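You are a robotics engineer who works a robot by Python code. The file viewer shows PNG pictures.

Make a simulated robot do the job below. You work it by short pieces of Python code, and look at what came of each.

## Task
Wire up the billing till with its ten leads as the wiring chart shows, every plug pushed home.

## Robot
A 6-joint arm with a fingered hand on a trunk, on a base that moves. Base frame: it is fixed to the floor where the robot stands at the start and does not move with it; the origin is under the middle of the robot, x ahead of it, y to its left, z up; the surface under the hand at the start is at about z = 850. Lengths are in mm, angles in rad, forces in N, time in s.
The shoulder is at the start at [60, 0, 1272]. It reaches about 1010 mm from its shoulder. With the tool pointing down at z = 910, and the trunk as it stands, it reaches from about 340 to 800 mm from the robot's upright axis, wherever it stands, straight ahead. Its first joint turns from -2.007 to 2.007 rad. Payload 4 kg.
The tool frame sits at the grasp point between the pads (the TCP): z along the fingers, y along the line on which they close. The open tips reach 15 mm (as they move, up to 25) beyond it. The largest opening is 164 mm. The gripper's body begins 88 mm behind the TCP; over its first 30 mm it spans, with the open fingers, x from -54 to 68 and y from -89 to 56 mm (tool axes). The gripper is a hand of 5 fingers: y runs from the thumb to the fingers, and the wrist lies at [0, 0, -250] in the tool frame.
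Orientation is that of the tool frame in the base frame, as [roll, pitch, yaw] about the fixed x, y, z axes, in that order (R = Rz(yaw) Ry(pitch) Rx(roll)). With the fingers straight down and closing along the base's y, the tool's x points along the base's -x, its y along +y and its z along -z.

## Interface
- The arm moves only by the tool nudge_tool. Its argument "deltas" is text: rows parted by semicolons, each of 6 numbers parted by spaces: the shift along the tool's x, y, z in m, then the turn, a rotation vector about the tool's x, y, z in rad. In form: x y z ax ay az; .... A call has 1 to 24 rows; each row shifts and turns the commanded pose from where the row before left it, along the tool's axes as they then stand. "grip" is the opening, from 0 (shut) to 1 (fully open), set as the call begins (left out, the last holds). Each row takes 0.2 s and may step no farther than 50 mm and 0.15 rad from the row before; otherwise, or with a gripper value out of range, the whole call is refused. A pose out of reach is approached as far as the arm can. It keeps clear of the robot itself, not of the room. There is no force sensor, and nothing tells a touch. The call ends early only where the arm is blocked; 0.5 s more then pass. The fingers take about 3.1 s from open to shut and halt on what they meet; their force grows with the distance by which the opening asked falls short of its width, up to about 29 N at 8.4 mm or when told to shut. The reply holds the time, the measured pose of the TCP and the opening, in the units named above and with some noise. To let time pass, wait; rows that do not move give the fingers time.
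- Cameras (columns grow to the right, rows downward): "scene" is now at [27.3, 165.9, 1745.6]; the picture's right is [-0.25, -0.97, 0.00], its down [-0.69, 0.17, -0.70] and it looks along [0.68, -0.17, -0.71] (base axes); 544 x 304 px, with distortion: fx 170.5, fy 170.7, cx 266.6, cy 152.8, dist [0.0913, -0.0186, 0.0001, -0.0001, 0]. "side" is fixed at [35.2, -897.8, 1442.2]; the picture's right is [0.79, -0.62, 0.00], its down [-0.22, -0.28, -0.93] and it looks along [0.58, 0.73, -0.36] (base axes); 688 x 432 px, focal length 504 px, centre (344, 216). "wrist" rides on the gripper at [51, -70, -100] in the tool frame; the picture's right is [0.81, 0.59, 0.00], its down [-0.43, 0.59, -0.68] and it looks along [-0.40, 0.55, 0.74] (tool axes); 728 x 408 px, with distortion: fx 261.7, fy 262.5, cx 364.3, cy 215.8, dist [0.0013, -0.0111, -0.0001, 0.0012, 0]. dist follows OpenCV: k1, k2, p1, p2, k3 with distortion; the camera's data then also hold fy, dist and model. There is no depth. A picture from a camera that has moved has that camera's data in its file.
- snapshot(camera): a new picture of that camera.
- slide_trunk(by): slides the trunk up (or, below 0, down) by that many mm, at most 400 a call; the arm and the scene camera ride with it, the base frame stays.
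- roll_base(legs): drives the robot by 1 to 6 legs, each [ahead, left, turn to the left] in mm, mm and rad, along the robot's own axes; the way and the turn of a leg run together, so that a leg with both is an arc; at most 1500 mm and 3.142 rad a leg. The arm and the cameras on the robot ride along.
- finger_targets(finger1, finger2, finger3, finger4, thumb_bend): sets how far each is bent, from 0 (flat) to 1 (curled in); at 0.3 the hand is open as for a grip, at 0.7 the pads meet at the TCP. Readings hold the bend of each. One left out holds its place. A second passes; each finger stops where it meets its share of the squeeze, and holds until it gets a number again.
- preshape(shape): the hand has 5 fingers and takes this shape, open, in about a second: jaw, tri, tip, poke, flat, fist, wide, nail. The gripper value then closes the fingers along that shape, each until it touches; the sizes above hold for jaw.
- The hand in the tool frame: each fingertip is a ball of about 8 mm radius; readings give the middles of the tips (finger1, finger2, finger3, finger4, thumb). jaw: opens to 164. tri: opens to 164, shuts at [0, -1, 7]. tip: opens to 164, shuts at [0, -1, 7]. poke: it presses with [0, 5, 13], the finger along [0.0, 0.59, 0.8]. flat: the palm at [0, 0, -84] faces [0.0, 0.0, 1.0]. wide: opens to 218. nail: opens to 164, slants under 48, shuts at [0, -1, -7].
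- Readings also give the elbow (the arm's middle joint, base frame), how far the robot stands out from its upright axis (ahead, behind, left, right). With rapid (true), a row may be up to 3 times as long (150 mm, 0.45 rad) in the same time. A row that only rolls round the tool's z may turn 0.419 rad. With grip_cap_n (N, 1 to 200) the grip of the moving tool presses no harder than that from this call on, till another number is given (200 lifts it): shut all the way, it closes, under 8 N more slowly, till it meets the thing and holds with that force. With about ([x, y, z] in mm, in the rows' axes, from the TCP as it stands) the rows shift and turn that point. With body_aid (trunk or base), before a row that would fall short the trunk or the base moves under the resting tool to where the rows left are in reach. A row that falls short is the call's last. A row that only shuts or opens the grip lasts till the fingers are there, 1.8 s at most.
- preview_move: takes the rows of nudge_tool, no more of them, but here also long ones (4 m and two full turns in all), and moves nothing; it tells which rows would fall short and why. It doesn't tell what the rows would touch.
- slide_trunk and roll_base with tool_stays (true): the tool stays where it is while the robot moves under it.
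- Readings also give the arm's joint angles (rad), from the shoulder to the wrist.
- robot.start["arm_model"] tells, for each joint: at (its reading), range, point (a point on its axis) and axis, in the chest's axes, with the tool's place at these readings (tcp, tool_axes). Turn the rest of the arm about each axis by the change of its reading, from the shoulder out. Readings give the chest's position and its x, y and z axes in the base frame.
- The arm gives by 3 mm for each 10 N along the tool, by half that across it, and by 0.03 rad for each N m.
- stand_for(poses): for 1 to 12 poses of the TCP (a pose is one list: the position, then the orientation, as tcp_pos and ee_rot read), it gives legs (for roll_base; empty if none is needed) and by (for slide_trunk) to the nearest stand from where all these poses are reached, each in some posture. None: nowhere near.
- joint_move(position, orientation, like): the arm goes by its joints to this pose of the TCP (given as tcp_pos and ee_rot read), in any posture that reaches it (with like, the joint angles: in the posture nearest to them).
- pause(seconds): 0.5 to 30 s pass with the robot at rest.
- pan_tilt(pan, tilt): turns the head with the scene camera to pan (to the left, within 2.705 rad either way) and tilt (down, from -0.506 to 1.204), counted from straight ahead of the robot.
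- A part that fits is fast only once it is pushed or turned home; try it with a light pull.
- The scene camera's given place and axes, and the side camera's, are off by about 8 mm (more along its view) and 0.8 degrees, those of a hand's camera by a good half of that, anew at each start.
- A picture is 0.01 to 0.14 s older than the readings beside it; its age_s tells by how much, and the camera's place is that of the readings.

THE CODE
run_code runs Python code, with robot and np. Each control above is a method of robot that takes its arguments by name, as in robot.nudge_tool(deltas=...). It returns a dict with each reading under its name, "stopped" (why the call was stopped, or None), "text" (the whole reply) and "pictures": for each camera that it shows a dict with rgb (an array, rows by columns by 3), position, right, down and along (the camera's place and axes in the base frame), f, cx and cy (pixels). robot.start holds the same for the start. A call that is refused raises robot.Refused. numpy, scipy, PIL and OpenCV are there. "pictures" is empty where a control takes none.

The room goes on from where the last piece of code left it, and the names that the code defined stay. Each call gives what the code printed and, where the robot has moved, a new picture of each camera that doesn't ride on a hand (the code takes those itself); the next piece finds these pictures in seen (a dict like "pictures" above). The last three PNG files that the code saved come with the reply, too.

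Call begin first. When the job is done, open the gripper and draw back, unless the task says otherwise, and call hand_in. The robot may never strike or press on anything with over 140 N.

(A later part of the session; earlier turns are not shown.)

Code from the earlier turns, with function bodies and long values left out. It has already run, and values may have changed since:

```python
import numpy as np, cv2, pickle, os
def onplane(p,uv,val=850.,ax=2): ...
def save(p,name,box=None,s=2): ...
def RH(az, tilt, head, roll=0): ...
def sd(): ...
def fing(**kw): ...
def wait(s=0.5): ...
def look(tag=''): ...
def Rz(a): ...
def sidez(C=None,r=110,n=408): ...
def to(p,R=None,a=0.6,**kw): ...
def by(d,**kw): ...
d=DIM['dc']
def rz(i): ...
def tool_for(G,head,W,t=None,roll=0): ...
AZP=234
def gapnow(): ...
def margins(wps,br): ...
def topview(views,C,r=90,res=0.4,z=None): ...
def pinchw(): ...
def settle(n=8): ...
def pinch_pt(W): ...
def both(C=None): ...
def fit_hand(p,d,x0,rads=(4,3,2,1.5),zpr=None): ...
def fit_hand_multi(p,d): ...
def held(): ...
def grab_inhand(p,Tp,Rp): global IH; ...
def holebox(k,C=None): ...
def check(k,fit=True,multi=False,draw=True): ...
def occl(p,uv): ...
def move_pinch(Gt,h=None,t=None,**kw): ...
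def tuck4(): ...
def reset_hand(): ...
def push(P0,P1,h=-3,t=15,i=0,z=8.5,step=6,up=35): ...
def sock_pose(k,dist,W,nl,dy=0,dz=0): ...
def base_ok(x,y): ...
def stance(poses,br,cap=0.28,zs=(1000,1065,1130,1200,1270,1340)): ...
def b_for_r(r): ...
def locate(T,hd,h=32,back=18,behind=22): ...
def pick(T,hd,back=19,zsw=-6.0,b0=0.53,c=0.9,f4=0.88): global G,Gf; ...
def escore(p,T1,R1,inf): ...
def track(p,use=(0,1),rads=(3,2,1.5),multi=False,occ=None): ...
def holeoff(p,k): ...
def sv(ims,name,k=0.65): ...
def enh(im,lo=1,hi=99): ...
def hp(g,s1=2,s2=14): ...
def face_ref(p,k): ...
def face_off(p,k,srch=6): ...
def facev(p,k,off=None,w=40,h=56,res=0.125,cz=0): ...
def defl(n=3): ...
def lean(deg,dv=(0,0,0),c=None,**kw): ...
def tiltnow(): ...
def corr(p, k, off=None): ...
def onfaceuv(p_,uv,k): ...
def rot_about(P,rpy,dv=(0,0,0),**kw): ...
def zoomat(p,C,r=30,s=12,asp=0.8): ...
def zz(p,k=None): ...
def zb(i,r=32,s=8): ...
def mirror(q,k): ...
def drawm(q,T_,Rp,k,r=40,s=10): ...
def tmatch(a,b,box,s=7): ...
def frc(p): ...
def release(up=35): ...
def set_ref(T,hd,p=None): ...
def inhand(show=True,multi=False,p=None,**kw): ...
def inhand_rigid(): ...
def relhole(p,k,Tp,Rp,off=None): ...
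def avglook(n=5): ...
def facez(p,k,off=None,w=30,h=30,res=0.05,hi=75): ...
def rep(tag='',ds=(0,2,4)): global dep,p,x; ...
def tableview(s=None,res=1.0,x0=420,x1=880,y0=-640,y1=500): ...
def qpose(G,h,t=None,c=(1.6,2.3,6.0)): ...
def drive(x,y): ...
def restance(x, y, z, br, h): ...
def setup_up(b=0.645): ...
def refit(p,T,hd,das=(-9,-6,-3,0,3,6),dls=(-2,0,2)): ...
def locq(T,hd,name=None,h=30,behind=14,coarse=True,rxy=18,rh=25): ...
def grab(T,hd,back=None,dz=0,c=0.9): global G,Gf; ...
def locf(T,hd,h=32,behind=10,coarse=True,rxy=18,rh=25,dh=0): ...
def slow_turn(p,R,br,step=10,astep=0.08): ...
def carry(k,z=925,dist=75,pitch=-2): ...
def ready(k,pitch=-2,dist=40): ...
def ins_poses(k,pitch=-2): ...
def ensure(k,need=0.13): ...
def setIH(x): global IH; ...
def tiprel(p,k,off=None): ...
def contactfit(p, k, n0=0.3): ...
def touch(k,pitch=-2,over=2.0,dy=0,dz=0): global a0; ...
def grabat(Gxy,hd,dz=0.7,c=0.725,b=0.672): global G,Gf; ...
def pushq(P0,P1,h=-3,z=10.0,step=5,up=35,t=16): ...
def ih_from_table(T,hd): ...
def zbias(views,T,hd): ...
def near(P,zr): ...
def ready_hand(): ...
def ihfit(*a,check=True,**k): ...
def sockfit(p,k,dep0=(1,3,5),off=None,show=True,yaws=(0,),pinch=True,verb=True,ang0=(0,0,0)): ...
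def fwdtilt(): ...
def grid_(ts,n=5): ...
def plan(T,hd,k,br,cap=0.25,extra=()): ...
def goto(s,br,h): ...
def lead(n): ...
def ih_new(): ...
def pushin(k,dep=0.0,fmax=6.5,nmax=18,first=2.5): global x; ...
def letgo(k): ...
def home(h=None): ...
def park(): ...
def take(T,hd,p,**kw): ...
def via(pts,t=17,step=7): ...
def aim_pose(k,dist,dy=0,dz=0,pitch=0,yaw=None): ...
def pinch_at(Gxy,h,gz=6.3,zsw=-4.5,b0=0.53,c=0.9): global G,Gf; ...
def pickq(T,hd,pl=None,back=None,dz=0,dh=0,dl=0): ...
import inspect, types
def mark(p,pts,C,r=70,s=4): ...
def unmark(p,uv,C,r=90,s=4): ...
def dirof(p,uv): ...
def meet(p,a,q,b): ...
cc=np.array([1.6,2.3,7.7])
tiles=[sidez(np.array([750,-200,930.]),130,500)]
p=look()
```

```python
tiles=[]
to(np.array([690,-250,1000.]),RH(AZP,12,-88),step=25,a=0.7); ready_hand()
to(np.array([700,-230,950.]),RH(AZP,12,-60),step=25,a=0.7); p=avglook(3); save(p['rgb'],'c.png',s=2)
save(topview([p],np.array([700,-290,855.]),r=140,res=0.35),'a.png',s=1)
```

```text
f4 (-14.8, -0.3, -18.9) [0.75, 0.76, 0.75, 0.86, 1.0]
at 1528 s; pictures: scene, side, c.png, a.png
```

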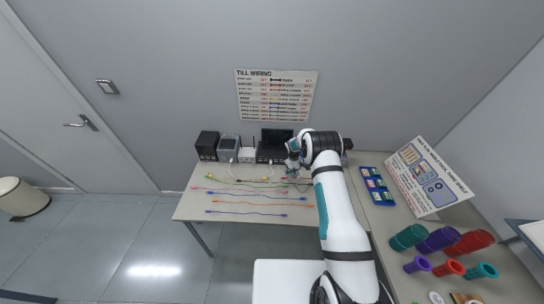

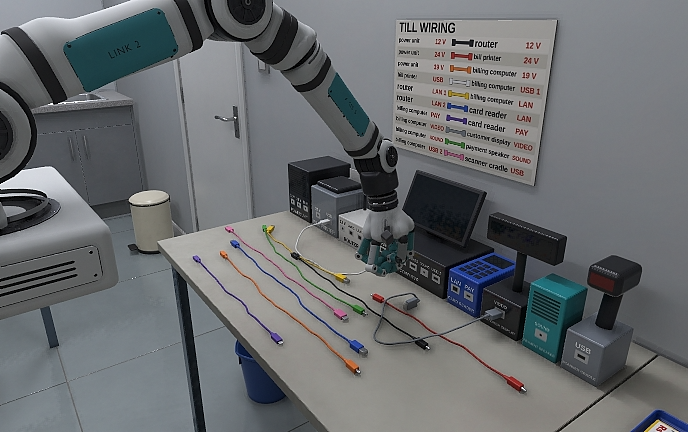

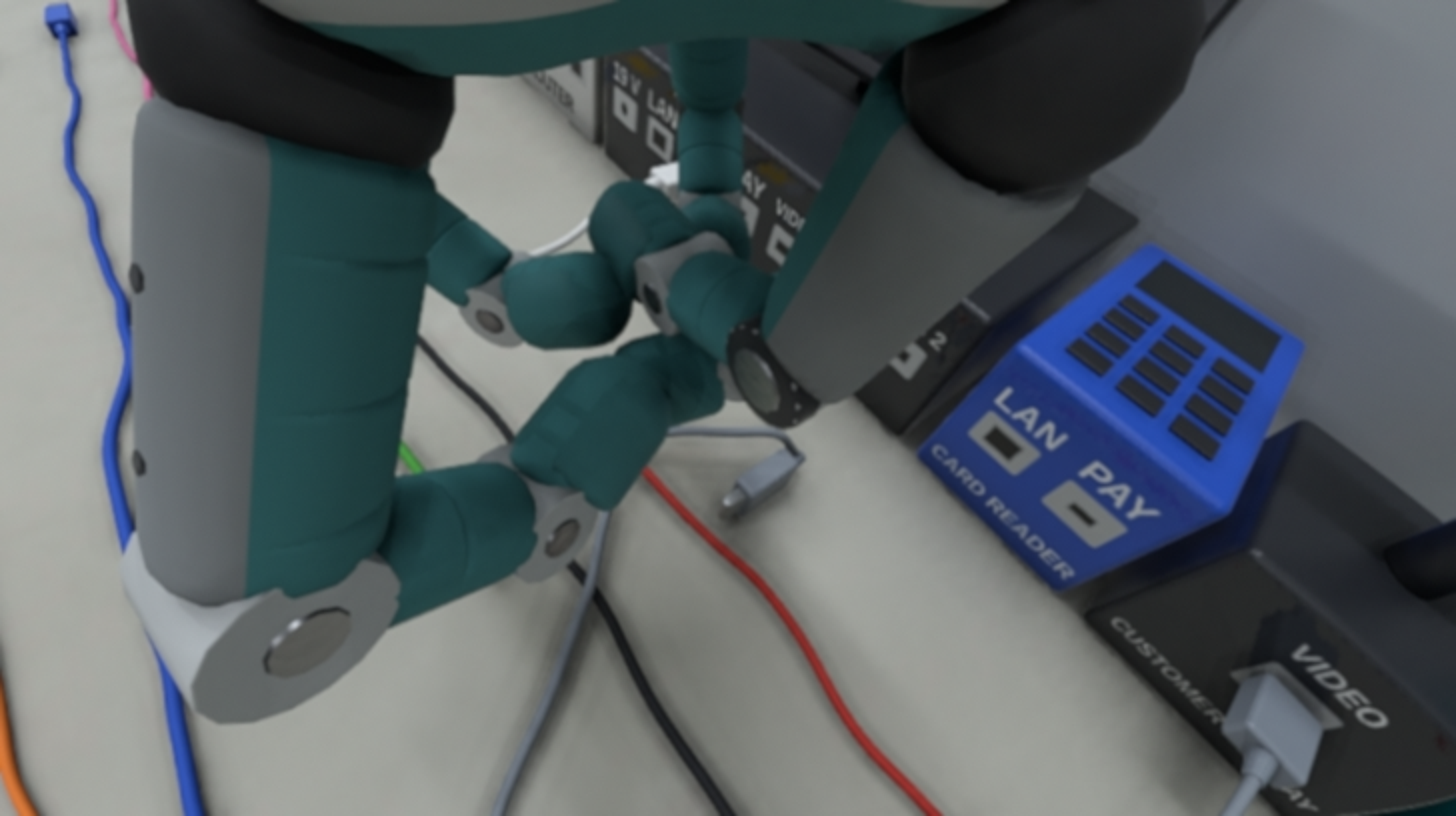

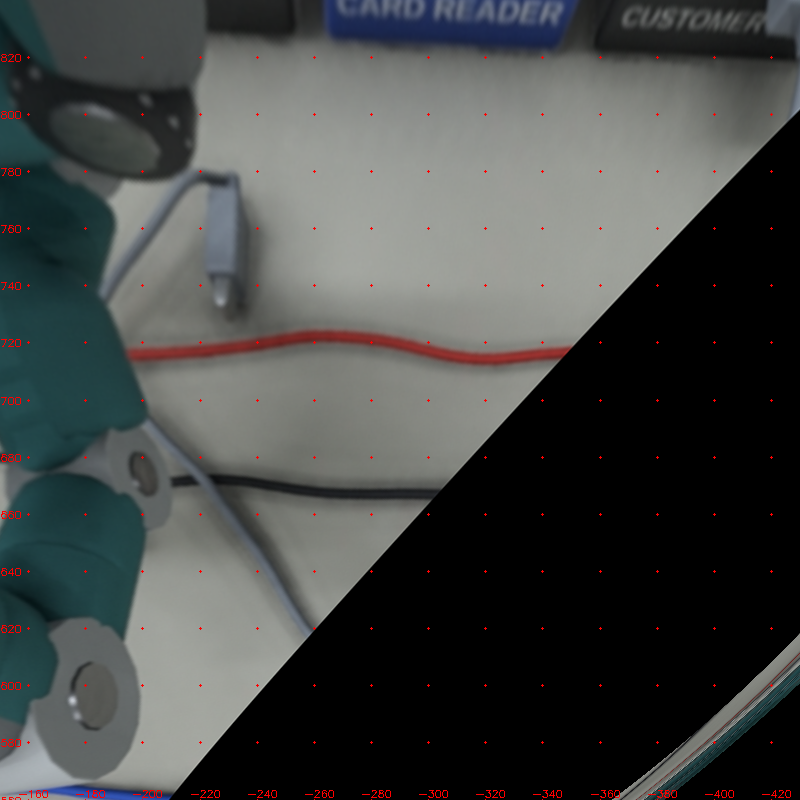

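```python
to(np.array([700,-330,950.]),RH(AZP,12,-25),step=25,a=0.7); pA=avglook(2)
x=sockfit(pA,'dspVID',dep0=(d['nl']-3.5,d['nl']-2,d['nl']-0.5),pinch=False); print('display gap',d['nl']-x[0])
to(np.array([660,-270,950.]),RH(AZP,12,-40),step=25,a=0.7); pB=avglook(2)
setup_up(0.635)
save(np.vstack([pA['rgb'],pB['rgb']]),'c.png',s=2)
```

```text
dep 7.0 yz [ 0.2 -0. ] rpy [ 0.6  1.8 -3.4] sc 56 pinch 
display gap 2.037637379241106
tips (22.6, -0.2, 7.0) (21.7, -0.3, 6.4) f4 (-15.7, -0.8, -20.9) 42.1
at 1536 s; pictures: scene, side, c.png
```

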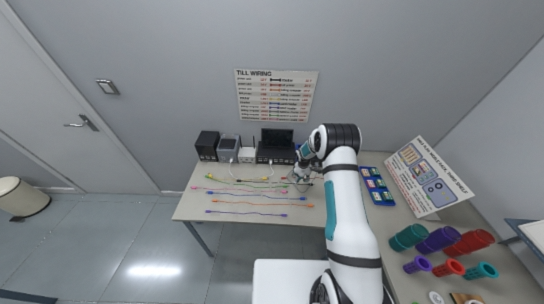

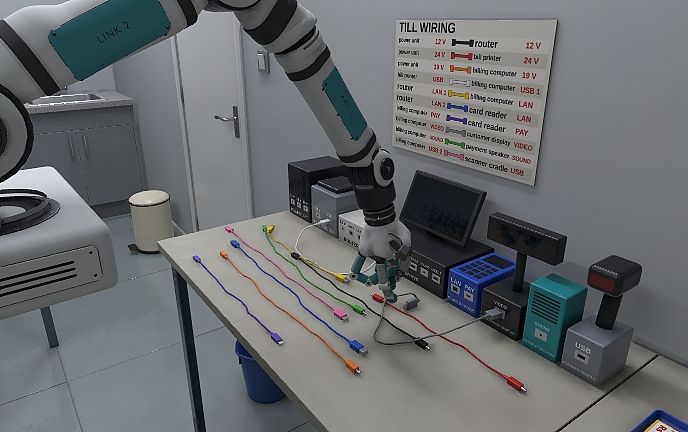

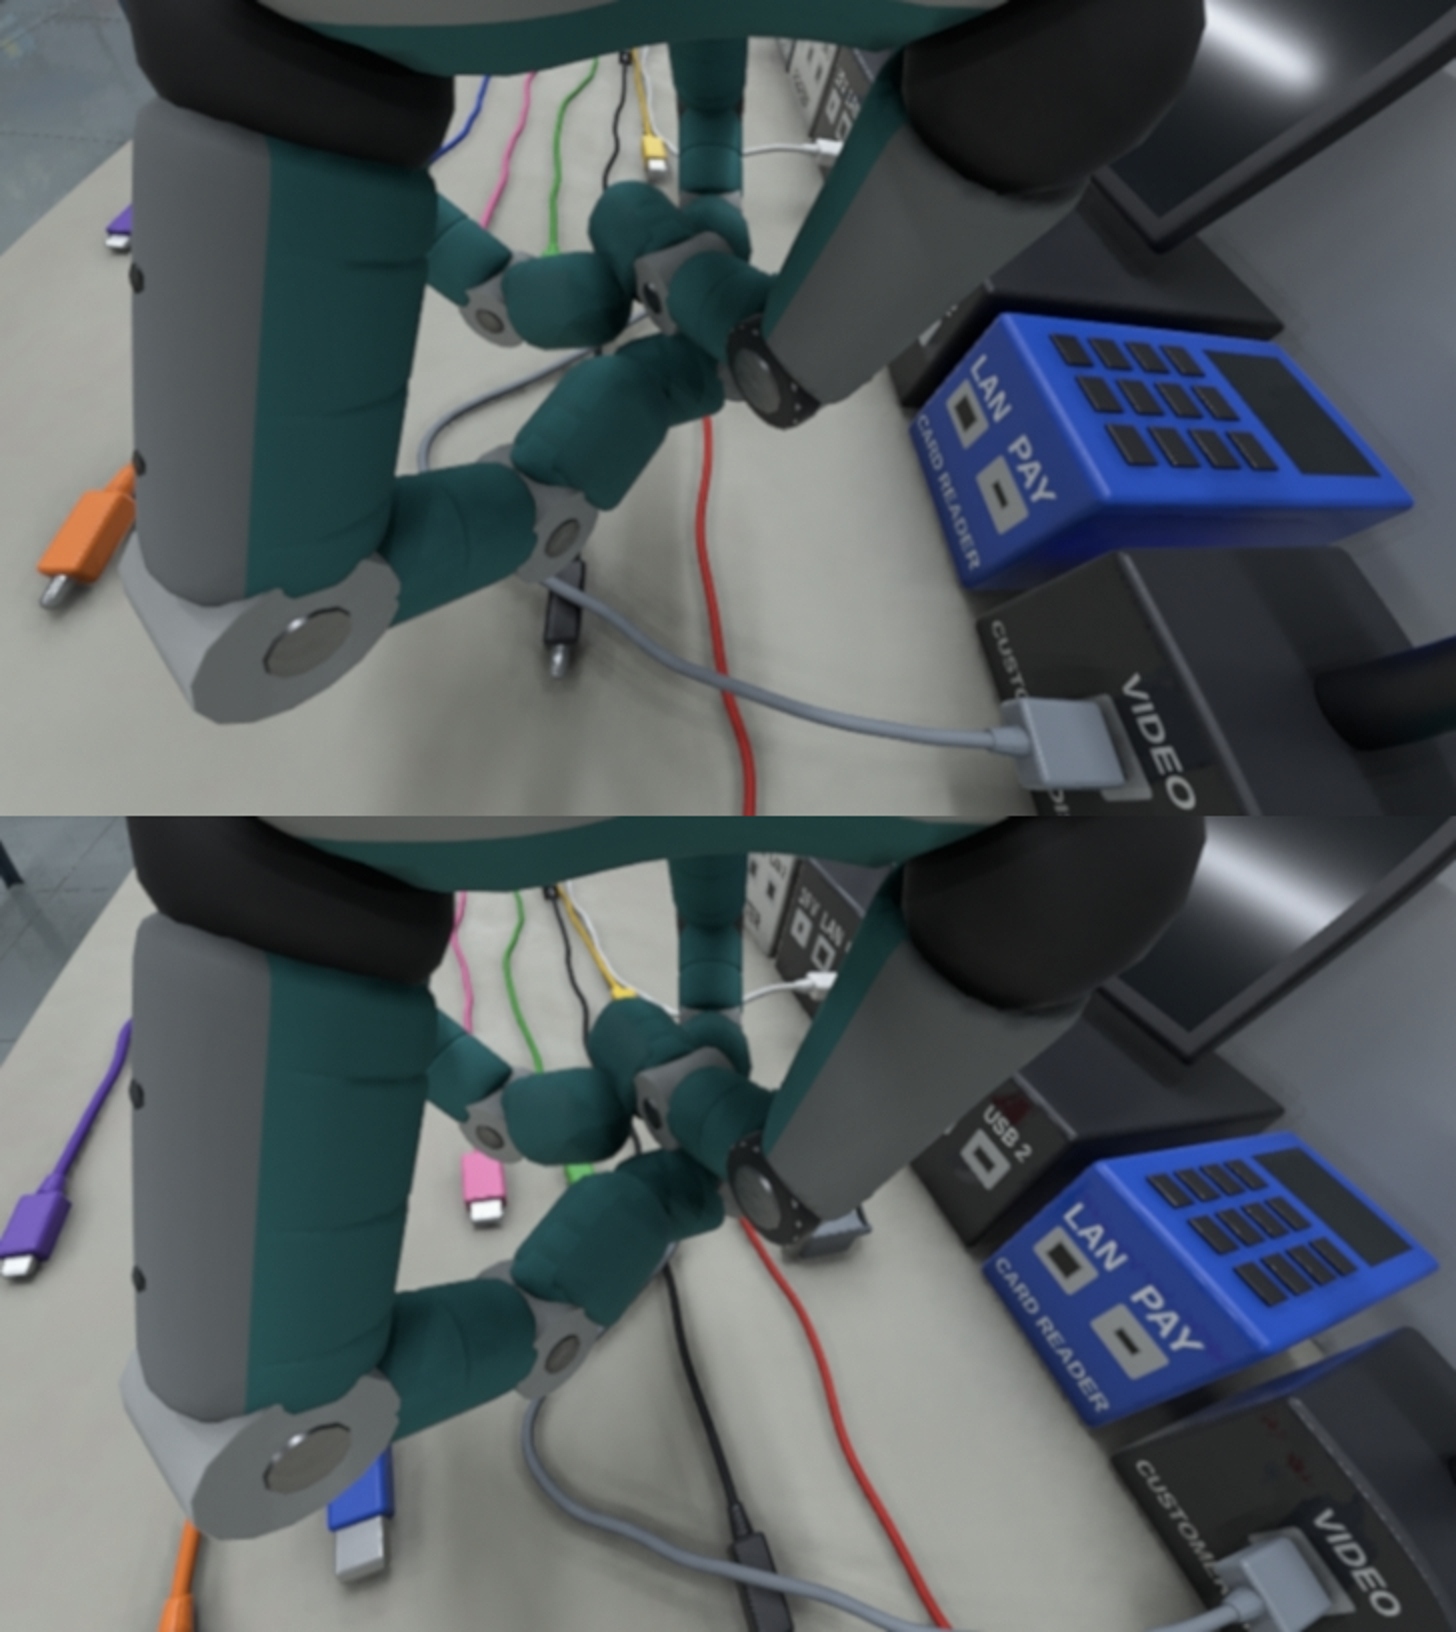

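```python
cb=np.array([(540,1402),(526,1440),(545,1485),(590,1520),(640,1540),(690,1565),(760,1580),(830,1595),(900,1622)])/2-[0,408]
cbi=np.array([cb[i]+(cb[i+1]-cb[i])*t for i in range(len(cb)-1) for t in np.linspace(0,1,20)])
for a in np.array([(560,588),(620,622),(660,658),(720,682)])/2:
    r_=min((meet(pA,a,pB,b) for b in cbi),key=lambda z:z[0]); print(r_[1].round(1),round(r_[0],2))
for a,z in (((990,740),895),((900,732),892),((820,715),888),((760,695),885)): print(np.ravel(onplane(pA,np.array(a)/2,z)).round(1))
```

```text
[ 662.2 -341.9  867.5] 0.04
[ 682.  -354.   867.1] 0.01
[ 696.7 -362.5  849.1] 0.02
[ 717.9 -371.8  831.9] 7.46
[ 783.5 -400.1  895. ]
[ 758.2 -395.1  892. ]
[ 737.1 -388.3  888. ]
[ 721.1 -381.3  885. ]
at 1536 s; pictures: none, as the robot has not moved
```

```python
tiles=[]
G=np.array([744,-389,869.]); Gf=Rz(np.radians(-18))
to(*qpose(G+[0,0,60],-18,12,cc),a=0.7,step=15); to(*qpose(G,-18,12,cc),a=0.5,step=6)
fing(finger1=0.735,finger3=0.735); print(rz(0),rz(2),gapnow()); tiles.append(mark(look(),[],G,100,2.5) if 0 else sidez(np.array([700,-300,880.]),150,500))
via([(700,-367,872,-28),(660,-342,876,-35),(622,-312,874,-55)],t=10,step=5); tiles.append(sidez(np.array([700,-300,880.]),150,500)); print(rz(0),rz(2))
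via([(608,-280,874,-80),(605,-240,876,-100)],t=6,step=5); tiles.append(sidez(np.array([700,-260,880.]),150,500)); print(rz(0),rz(2))
save(np.hstack(tiles),'b.png',s=1)
```

```text
(5.6, 0.6, 4.9) (6.6, 0.7, 4.2) 11.649463506960311
via ok, gap 11.6
(5.6, 0.6, 4.9) (6.6, 0.7, 4.2)
via ok, gap 11.6
(5.6, 0.6, 4.9) (6.6, 0.7, 4.2)
at 1553 s; pictures: scene, side, b.png
```

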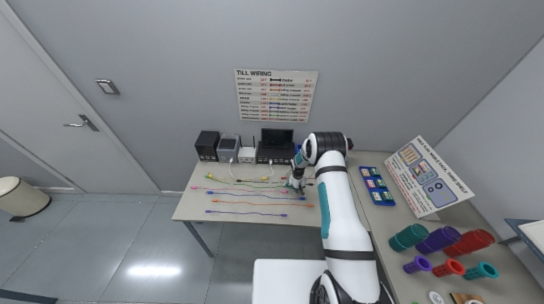

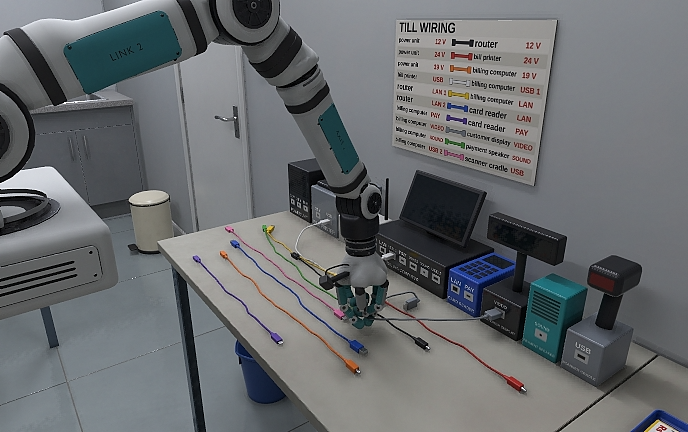

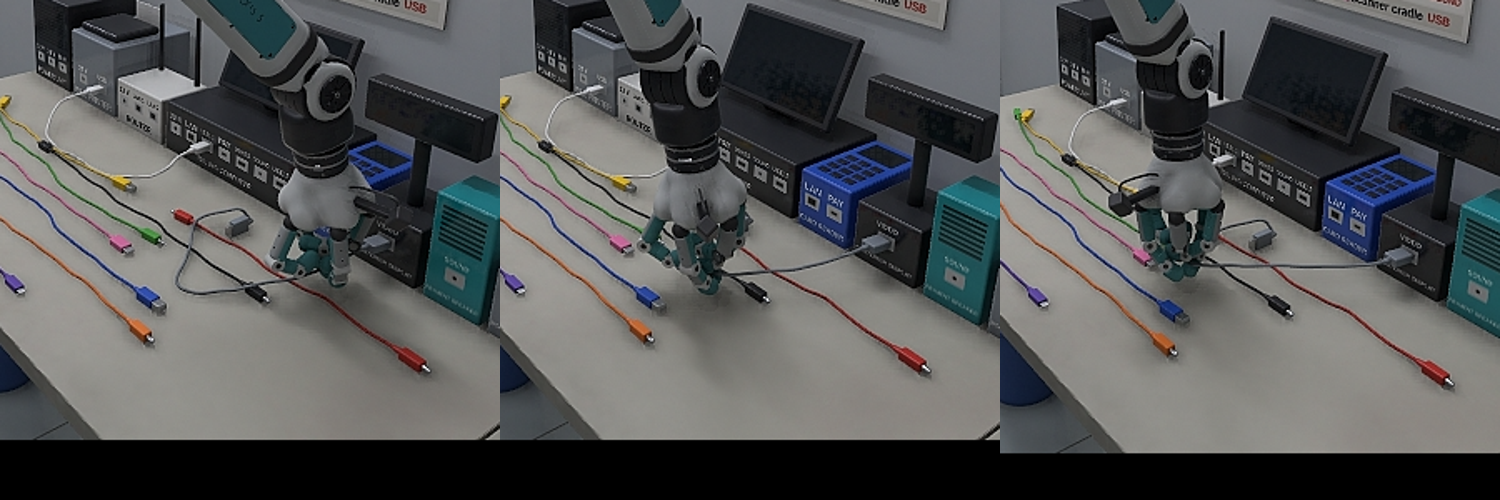

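```python
tiles=[]; B0=np.array([784,-402,895.])
via([(625,-200,880,-110),(660,-150,882,-120),(695,-118,882,-125)],t=4,step=5); tiles.append(sidez(np.array([720,-220,900.]),150,500)); print(rz(0),rz(2),gapnow(),np.linalg.norm(pinchw()-B0))
via([(710,-135,960,-120),(725,-160,1020,-115)],t=4,step=6); tiles.append(sidez(np.array([720,-220,930.]),150,500)); print(rz(0),rz(2),gapnow(),np.linalg.norm(pinchw()+[0,0,12]-B0))
via([(725,-190,1060,-110)],t=4,step=6); tiles.append(sidez(np.array([720,-220,950.]),150,500)); print(rz(0),rz(2),gapnow(),np.linalg.norm(pinchw()+[0,0,12]-B0))
save(np.hstack(tiles),'b.png',s=1)
```

```text
via ok, gap 11.4
(5.6, 0.6, 4.9) (6.0, 1.3, 3.9) 11.449890829173874 297.9942809016548
via ok, gap 11.4
(5.6, 0.6, 4.9) (6.0, 1.3, 3.9) 11.449890829173874 284.03822811156795
via ok, gap 11.4
(5.6, 0.6, 4.9) (6.0, 1.3, 3.9) 11.449890829173874 281.95584803249784
at 1571 s; pictures: scene, side, b.png
```

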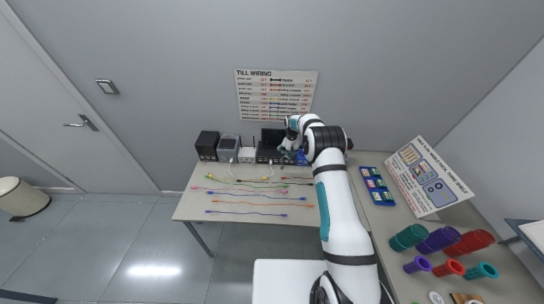

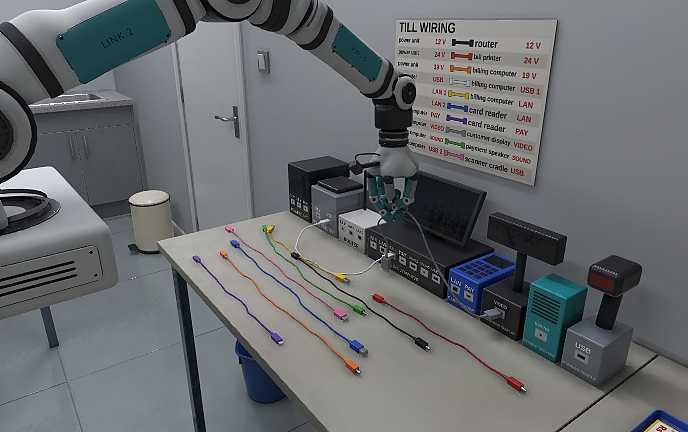

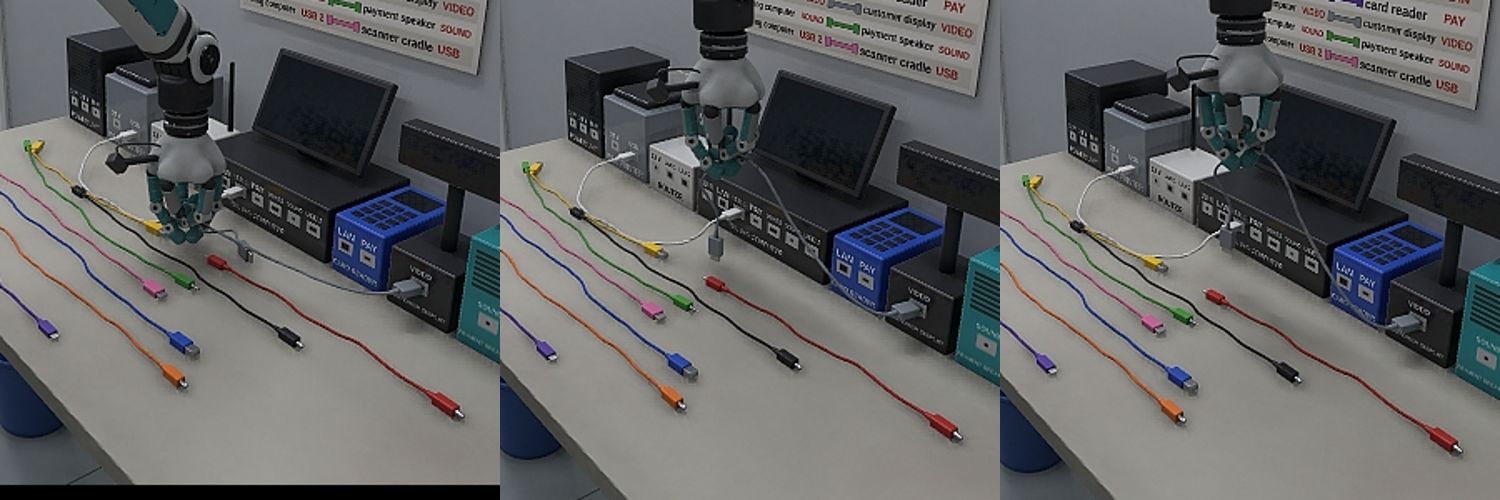

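```python
tiles=[]
s_=sd(); print(np.ravel(onplane(s_,np.array([387.,271.]),pinchw()[0],0)).round(0),pinchw().round(0))
via([(670,-225,1045,-90),(625,-255,1020,-70)],t=6,step=6); wait(0.5); tiles.append(sidez(np.array([650,-290,920.]),150,500)); print(rz(0),rz(2),gapnow(),np.linalg.norm(pinchw()+[0,0,12]-B0))
via([(625,-258,990,-70)],t=6,step=4); tiles.append(sidez(np.array([650,-290,920.]),150,500))
save(np.hstack(tiles),'b.png',s=1); save(look()['rgb'],'c.png',s=1)
```

```text
[ 723. -178.  931.] [ 723. -191. 1060.]
via ok, gap 11.4
(5.6, 0.6, 4.9) (6.0, 1.3, 3.9) 11.449890829173874 254.38549797817498
via ok, gap 11.4
at 1579 s; pictures: scene, side, b.png, c.png
```

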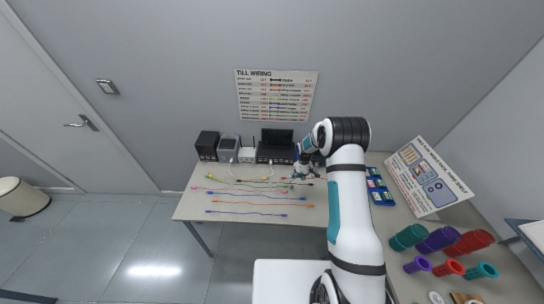

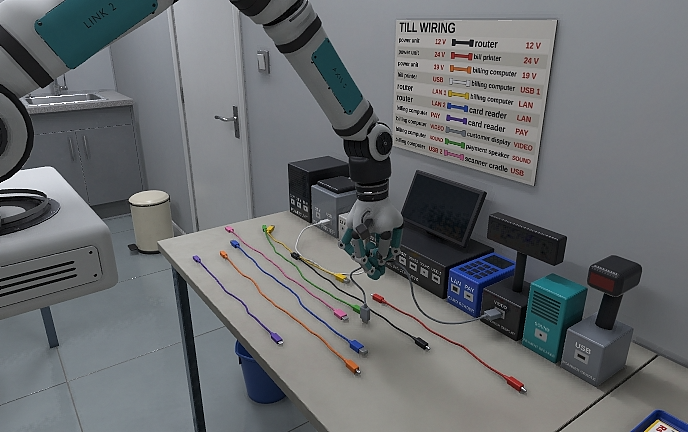

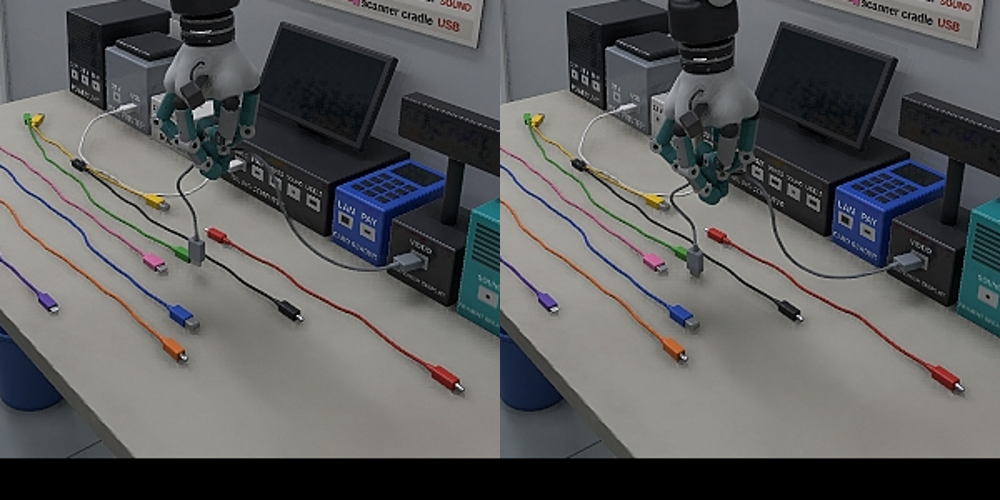

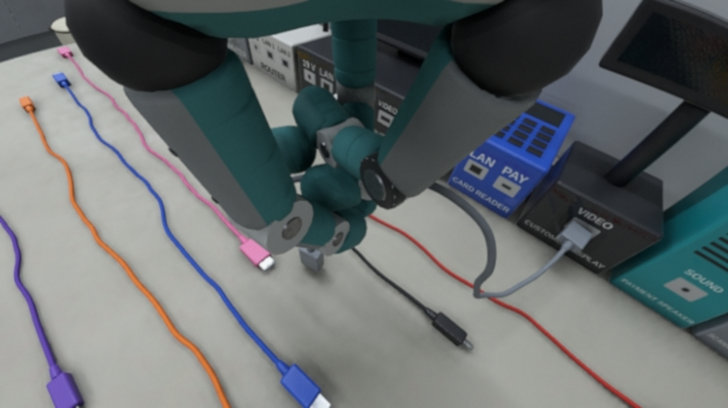

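```python
tiles=[]
via([(625,-265,978,-70),(622,-300,962,-70)],t=6,step=4); tiles.append(sidez(np.array([650,-320,900.]),150,500))
via([(615,-345,930,-70),(605,-385,895,-65)],t=6,step=4); tiles.append(sidez(np.array([650,-340,900.]),150,500))
via([(575,-425,880,-55)],t=6,step=4); tiles.append(sidez(np.array([650,-360,900.]),150,500))
save(np.hstack(tiles),'b.png',s=1); save(look()['rgb'],'c.png',s=1)
```

```text
via ok, gap 11.4
via ok, gap 11.4
via ok, gap 11.4
at 1592 s; pictures: scene, side, b.png, c.png
```

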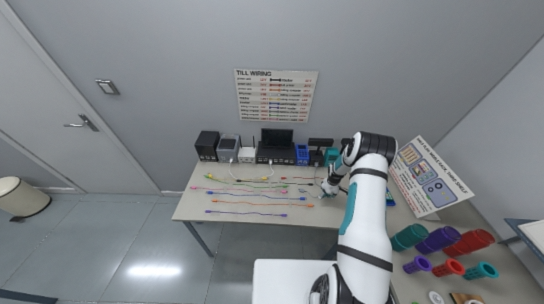

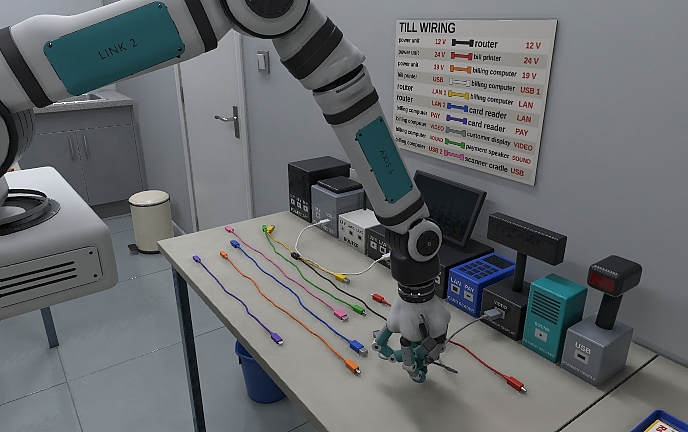

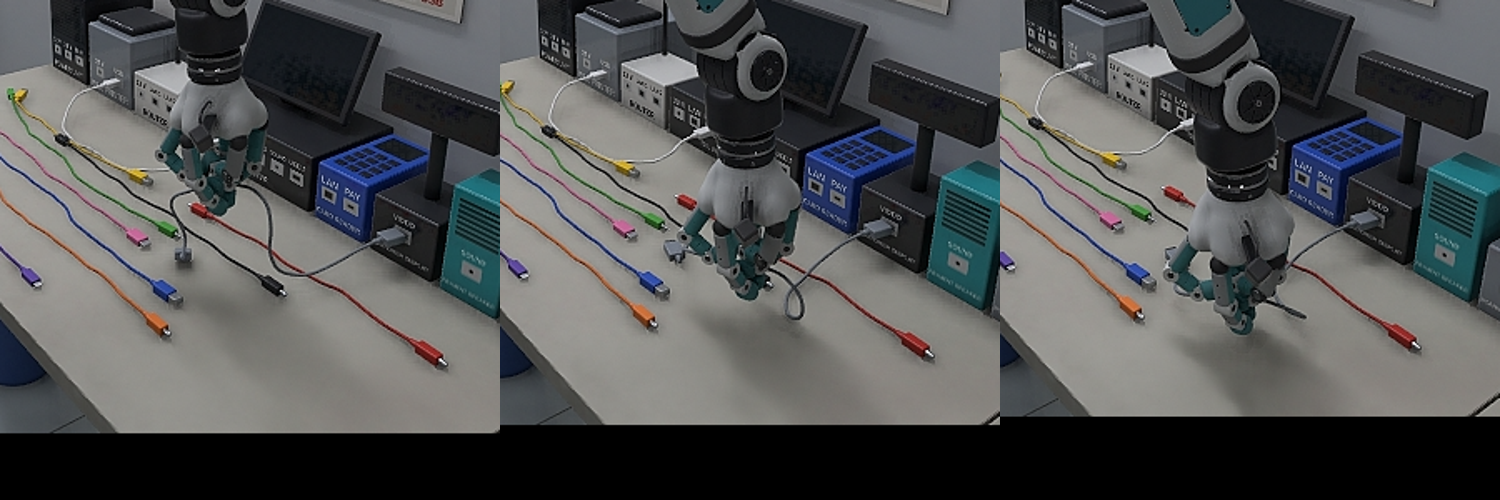

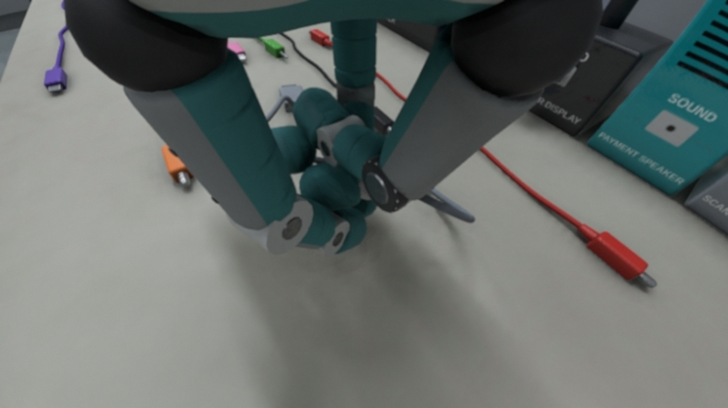

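```python
tiles=[]
print(margins([qpose([480,-470,876],-60,4,cc)],1))
via([(530,-450,876,-55),(485,-465,874,-55)],t=4,step=4); tiles.append(sidez(np.array([620,-390,880.]),170,600)); p=look(); save(p['rgb'],'c.png',s=2)
save(np.hstack(tiles),'b.png',s=1)
```

```text
[0.06]
via ok, gap 11.4
at 1598 s; pictures: scene, side, c.png, b.png
```

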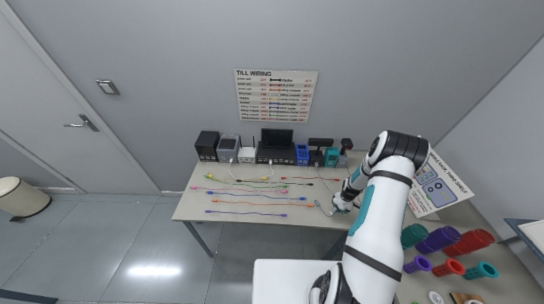

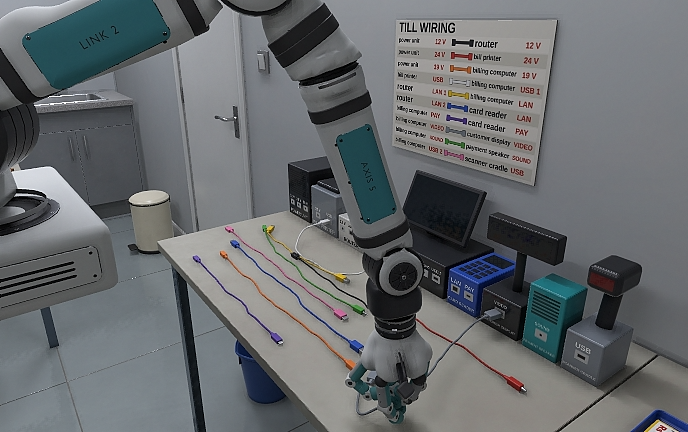

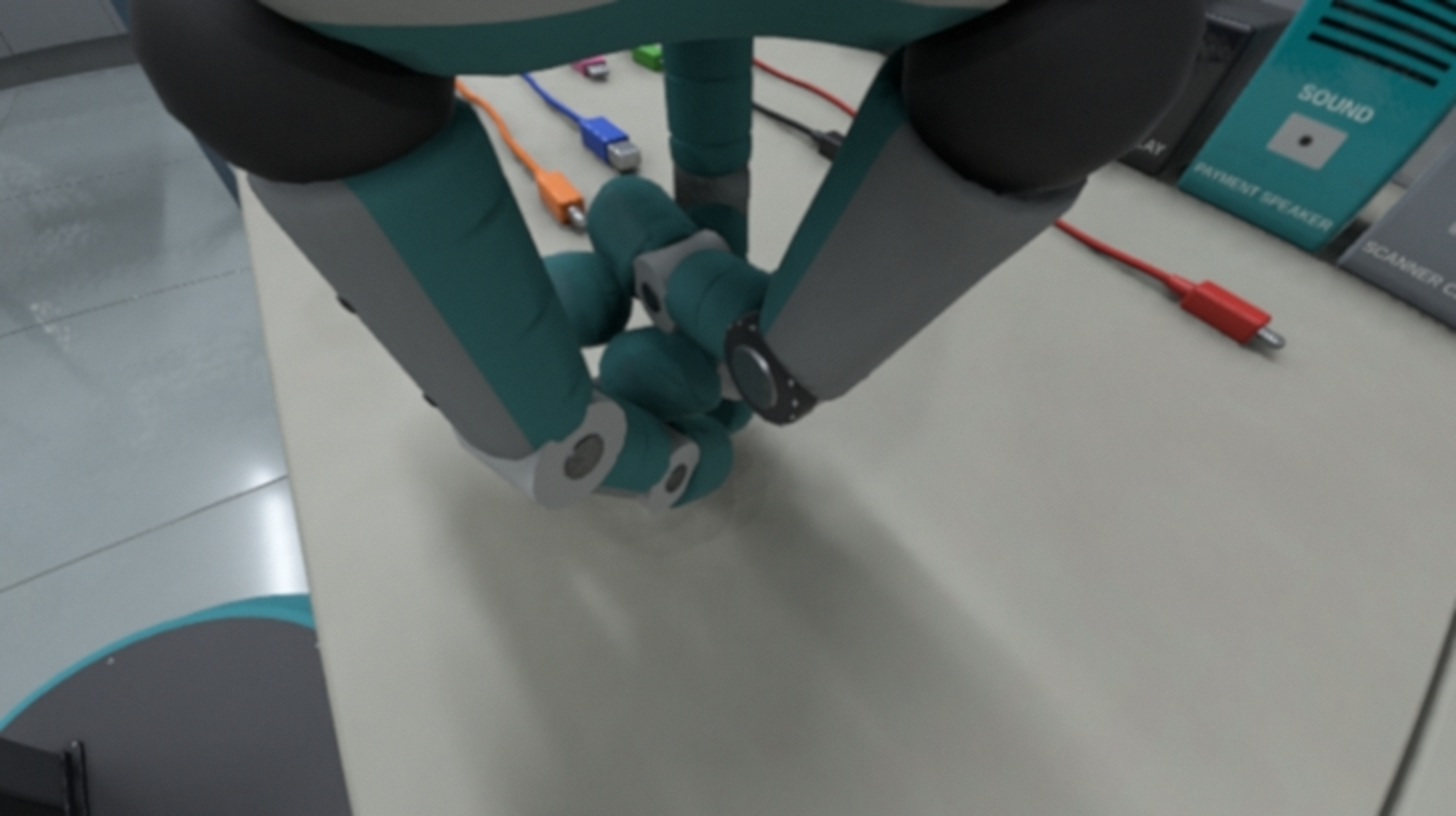

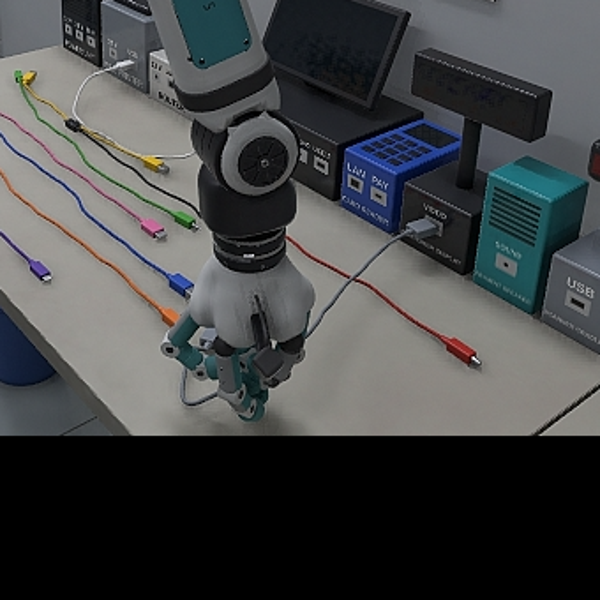

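```python
tiles=[]
fing(finger1=0.62,finger3=0.62); by([0,0,60],step=8,a=0.5); to(np.array([560,-330,1000.]),RH(AZP,10,-40),step=25,a=0.7); ready_hand()
to(np.array([540,-300,960.]),RH(AZP,10,-30),step=25,a=0.7); p=avglook(2); save(p['rgb'],'c.png',s=2)
save(tableview(res=0.75),'a.png',s=1)
```

```text
f4 (-14.7, 0.0, -19.0) [0.76, 0.76, 0.75, 0.86, 1.0]
at 1614 s; pictures: scene, side, c.png, a.png
```

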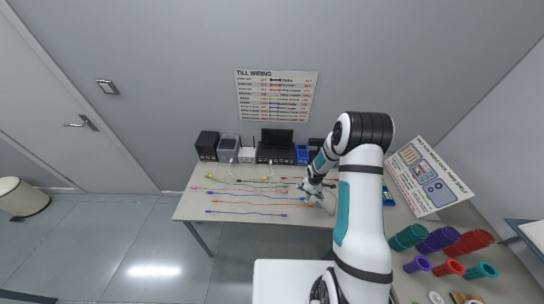

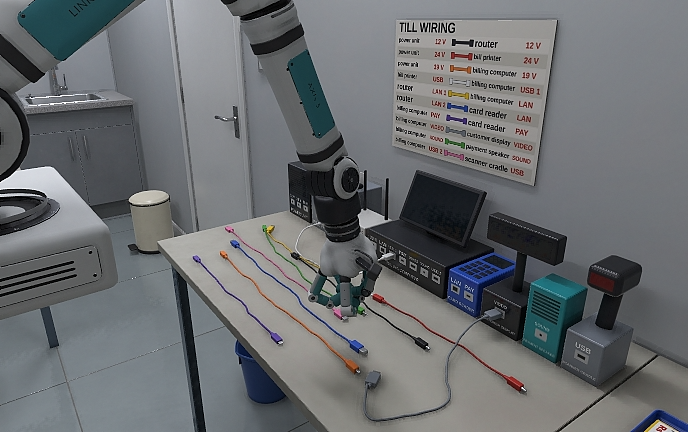

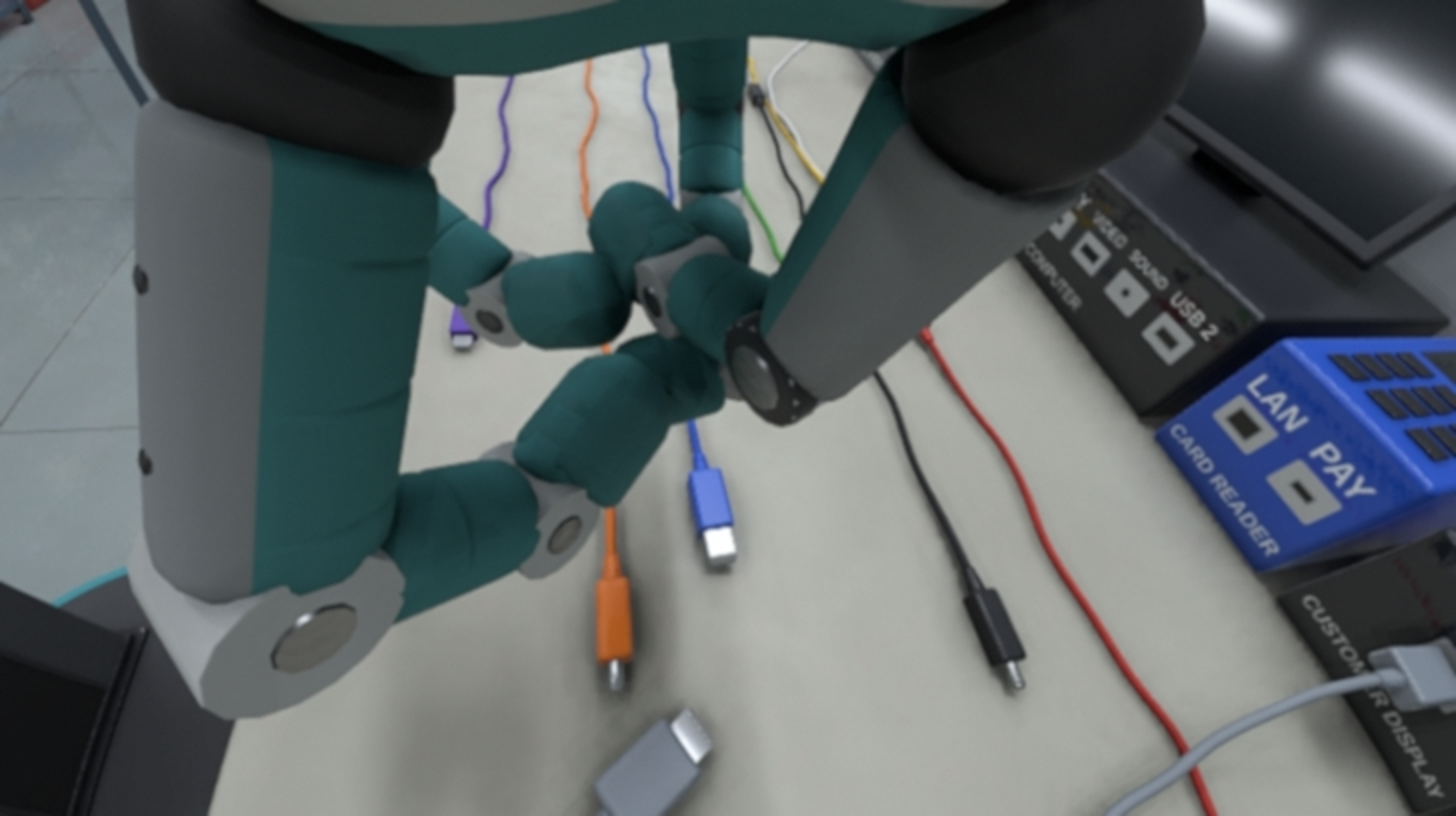

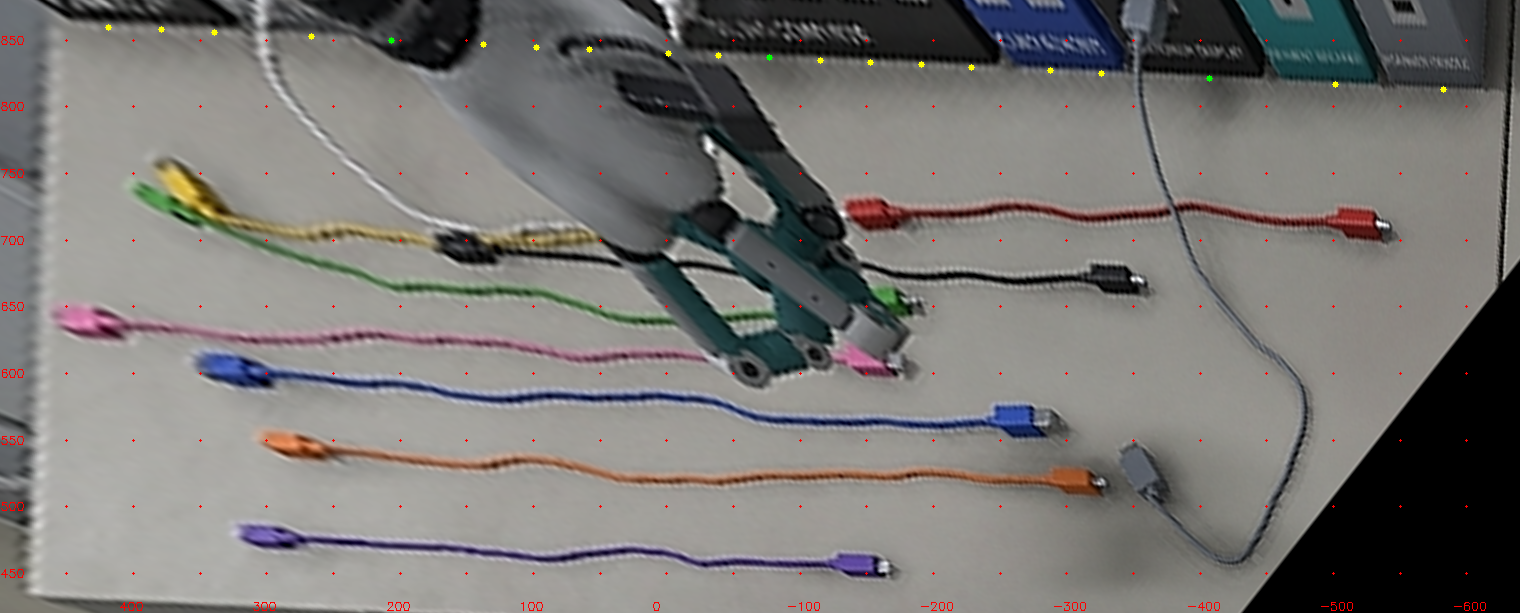

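```python
lead('red'); print(d)
for z in (1270,1330,1400):
    for br,h in ((2,90),(2,30),(1,-90),(1,-20)):
        print(z,br,h,stance([tool_for([700,-150,z],h,7,t=25)],br,cap=0.3,zs=(1200,1270,1340,1400,1450)))
T=np.array([712,-158,856.]); print(plan(T,90,None,2,extra=[tool_for([712,-150,1100],90,7),tool_for([680,-150,1280],60,7,t=25)]))
for h in (-180,-150,-120): print(h,plan(np.array([500,420,856.]),h,'prn24',1))
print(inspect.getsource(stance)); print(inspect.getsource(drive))
```

```text
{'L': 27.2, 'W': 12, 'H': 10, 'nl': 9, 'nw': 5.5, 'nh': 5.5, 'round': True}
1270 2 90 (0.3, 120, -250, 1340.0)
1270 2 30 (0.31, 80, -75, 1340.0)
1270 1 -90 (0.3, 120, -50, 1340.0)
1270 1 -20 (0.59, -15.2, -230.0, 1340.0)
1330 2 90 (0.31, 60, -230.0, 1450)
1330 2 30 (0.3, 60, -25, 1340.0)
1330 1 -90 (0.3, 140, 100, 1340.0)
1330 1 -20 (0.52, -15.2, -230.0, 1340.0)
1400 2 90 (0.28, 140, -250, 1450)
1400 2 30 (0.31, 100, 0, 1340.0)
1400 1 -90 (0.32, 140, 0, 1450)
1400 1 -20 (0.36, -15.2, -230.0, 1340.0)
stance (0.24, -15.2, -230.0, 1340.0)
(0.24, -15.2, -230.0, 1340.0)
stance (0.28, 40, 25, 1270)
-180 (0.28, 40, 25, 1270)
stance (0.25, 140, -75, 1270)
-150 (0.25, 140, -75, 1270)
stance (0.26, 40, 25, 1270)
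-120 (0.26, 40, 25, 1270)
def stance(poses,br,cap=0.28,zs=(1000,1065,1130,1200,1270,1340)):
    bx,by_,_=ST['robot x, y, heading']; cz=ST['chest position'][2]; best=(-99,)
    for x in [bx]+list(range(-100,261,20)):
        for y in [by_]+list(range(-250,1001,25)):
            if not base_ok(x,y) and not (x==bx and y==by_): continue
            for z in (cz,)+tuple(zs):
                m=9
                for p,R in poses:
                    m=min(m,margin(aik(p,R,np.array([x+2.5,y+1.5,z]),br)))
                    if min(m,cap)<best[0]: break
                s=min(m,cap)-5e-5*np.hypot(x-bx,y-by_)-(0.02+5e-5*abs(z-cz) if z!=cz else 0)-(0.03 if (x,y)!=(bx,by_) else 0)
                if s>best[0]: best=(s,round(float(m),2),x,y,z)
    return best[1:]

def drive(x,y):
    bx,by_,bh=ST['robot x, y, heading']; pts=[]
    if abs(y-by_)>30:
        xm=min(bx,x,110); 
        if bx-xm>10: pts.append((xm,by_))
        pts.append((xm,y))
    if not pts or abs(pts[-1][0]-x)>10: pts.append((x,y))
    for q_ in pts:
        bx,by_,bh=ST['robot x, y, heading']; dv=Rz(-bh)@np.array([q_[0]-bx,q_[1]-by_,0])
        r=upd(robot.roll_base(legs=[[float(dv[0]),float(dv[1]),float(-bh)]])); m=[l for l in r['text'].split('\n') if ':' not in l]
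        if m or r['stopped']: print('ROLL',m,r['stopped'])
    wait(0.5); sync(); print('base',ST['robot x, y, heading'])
at 1614 s; pictures: none, as the robot has not moved
```

```python
tiles=[]; K='pwr24'; YAW=0
goto((0.24,-15.2,-230,1340),2,70)
T,hd,p=locf(np.array([718,-143,856.]),90,h=45,dh=0)
save(np.hstack(tiles+[cv2.resize(p['rgb'],None,fx=tiles[0].shape[0]/408,fy=tiles[0].shape[0]/408)]),'c.png',s=1)
```

```text
[524.1, -231.6, 1058.9] [0.131, 0.539, 0.0, 2.042, 0.476, 0.559, 2.009]
sil 0.74 [ 712.8 -152.   856.4] 93
fit [ 711.1 -150.7  856.4] 93.6 109 0.25
at 1626 s; pictures: scene, side, c.png
```

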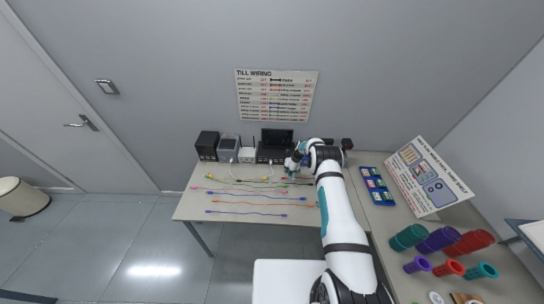

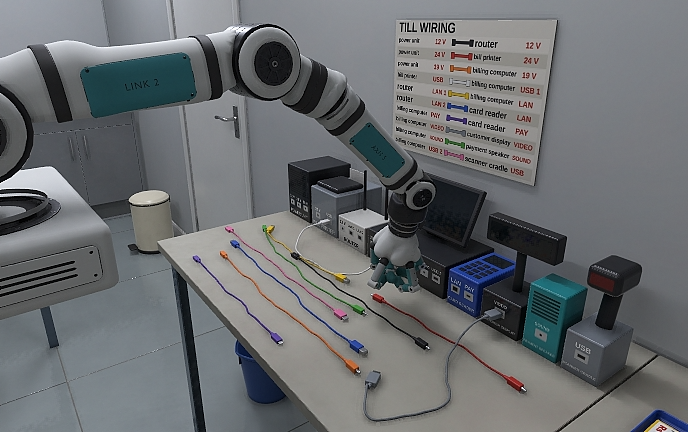

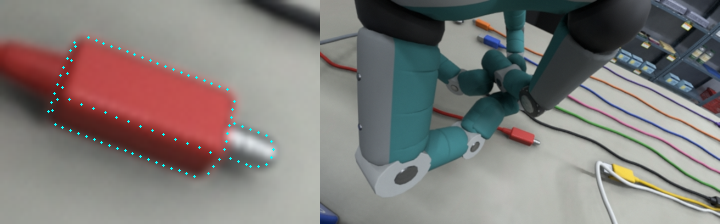

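```python
tiles=[]
ok=take(T,hd,p,back=d['L']+6.5); print(ok)
tiles.append(sidez(pinchw(),50,tiles[0].shape[0] if tiles else 300)); save(np.hstack(tiles),'c.png',s=1)
```

```text
ez -0.2 start [[-5.7, -26.1, 2.4], [-6.0, 24.6, 2.0]] shut [[-3.7, -23.6, 2.0], [-3.0, 17.3, 1.8]] r,z (23.8, -3.0) (18.5, -2.9) gap 40.9 ez 4.5
BAD GRASP
False
at 1633 s; pictures: scene, side, c.png
```

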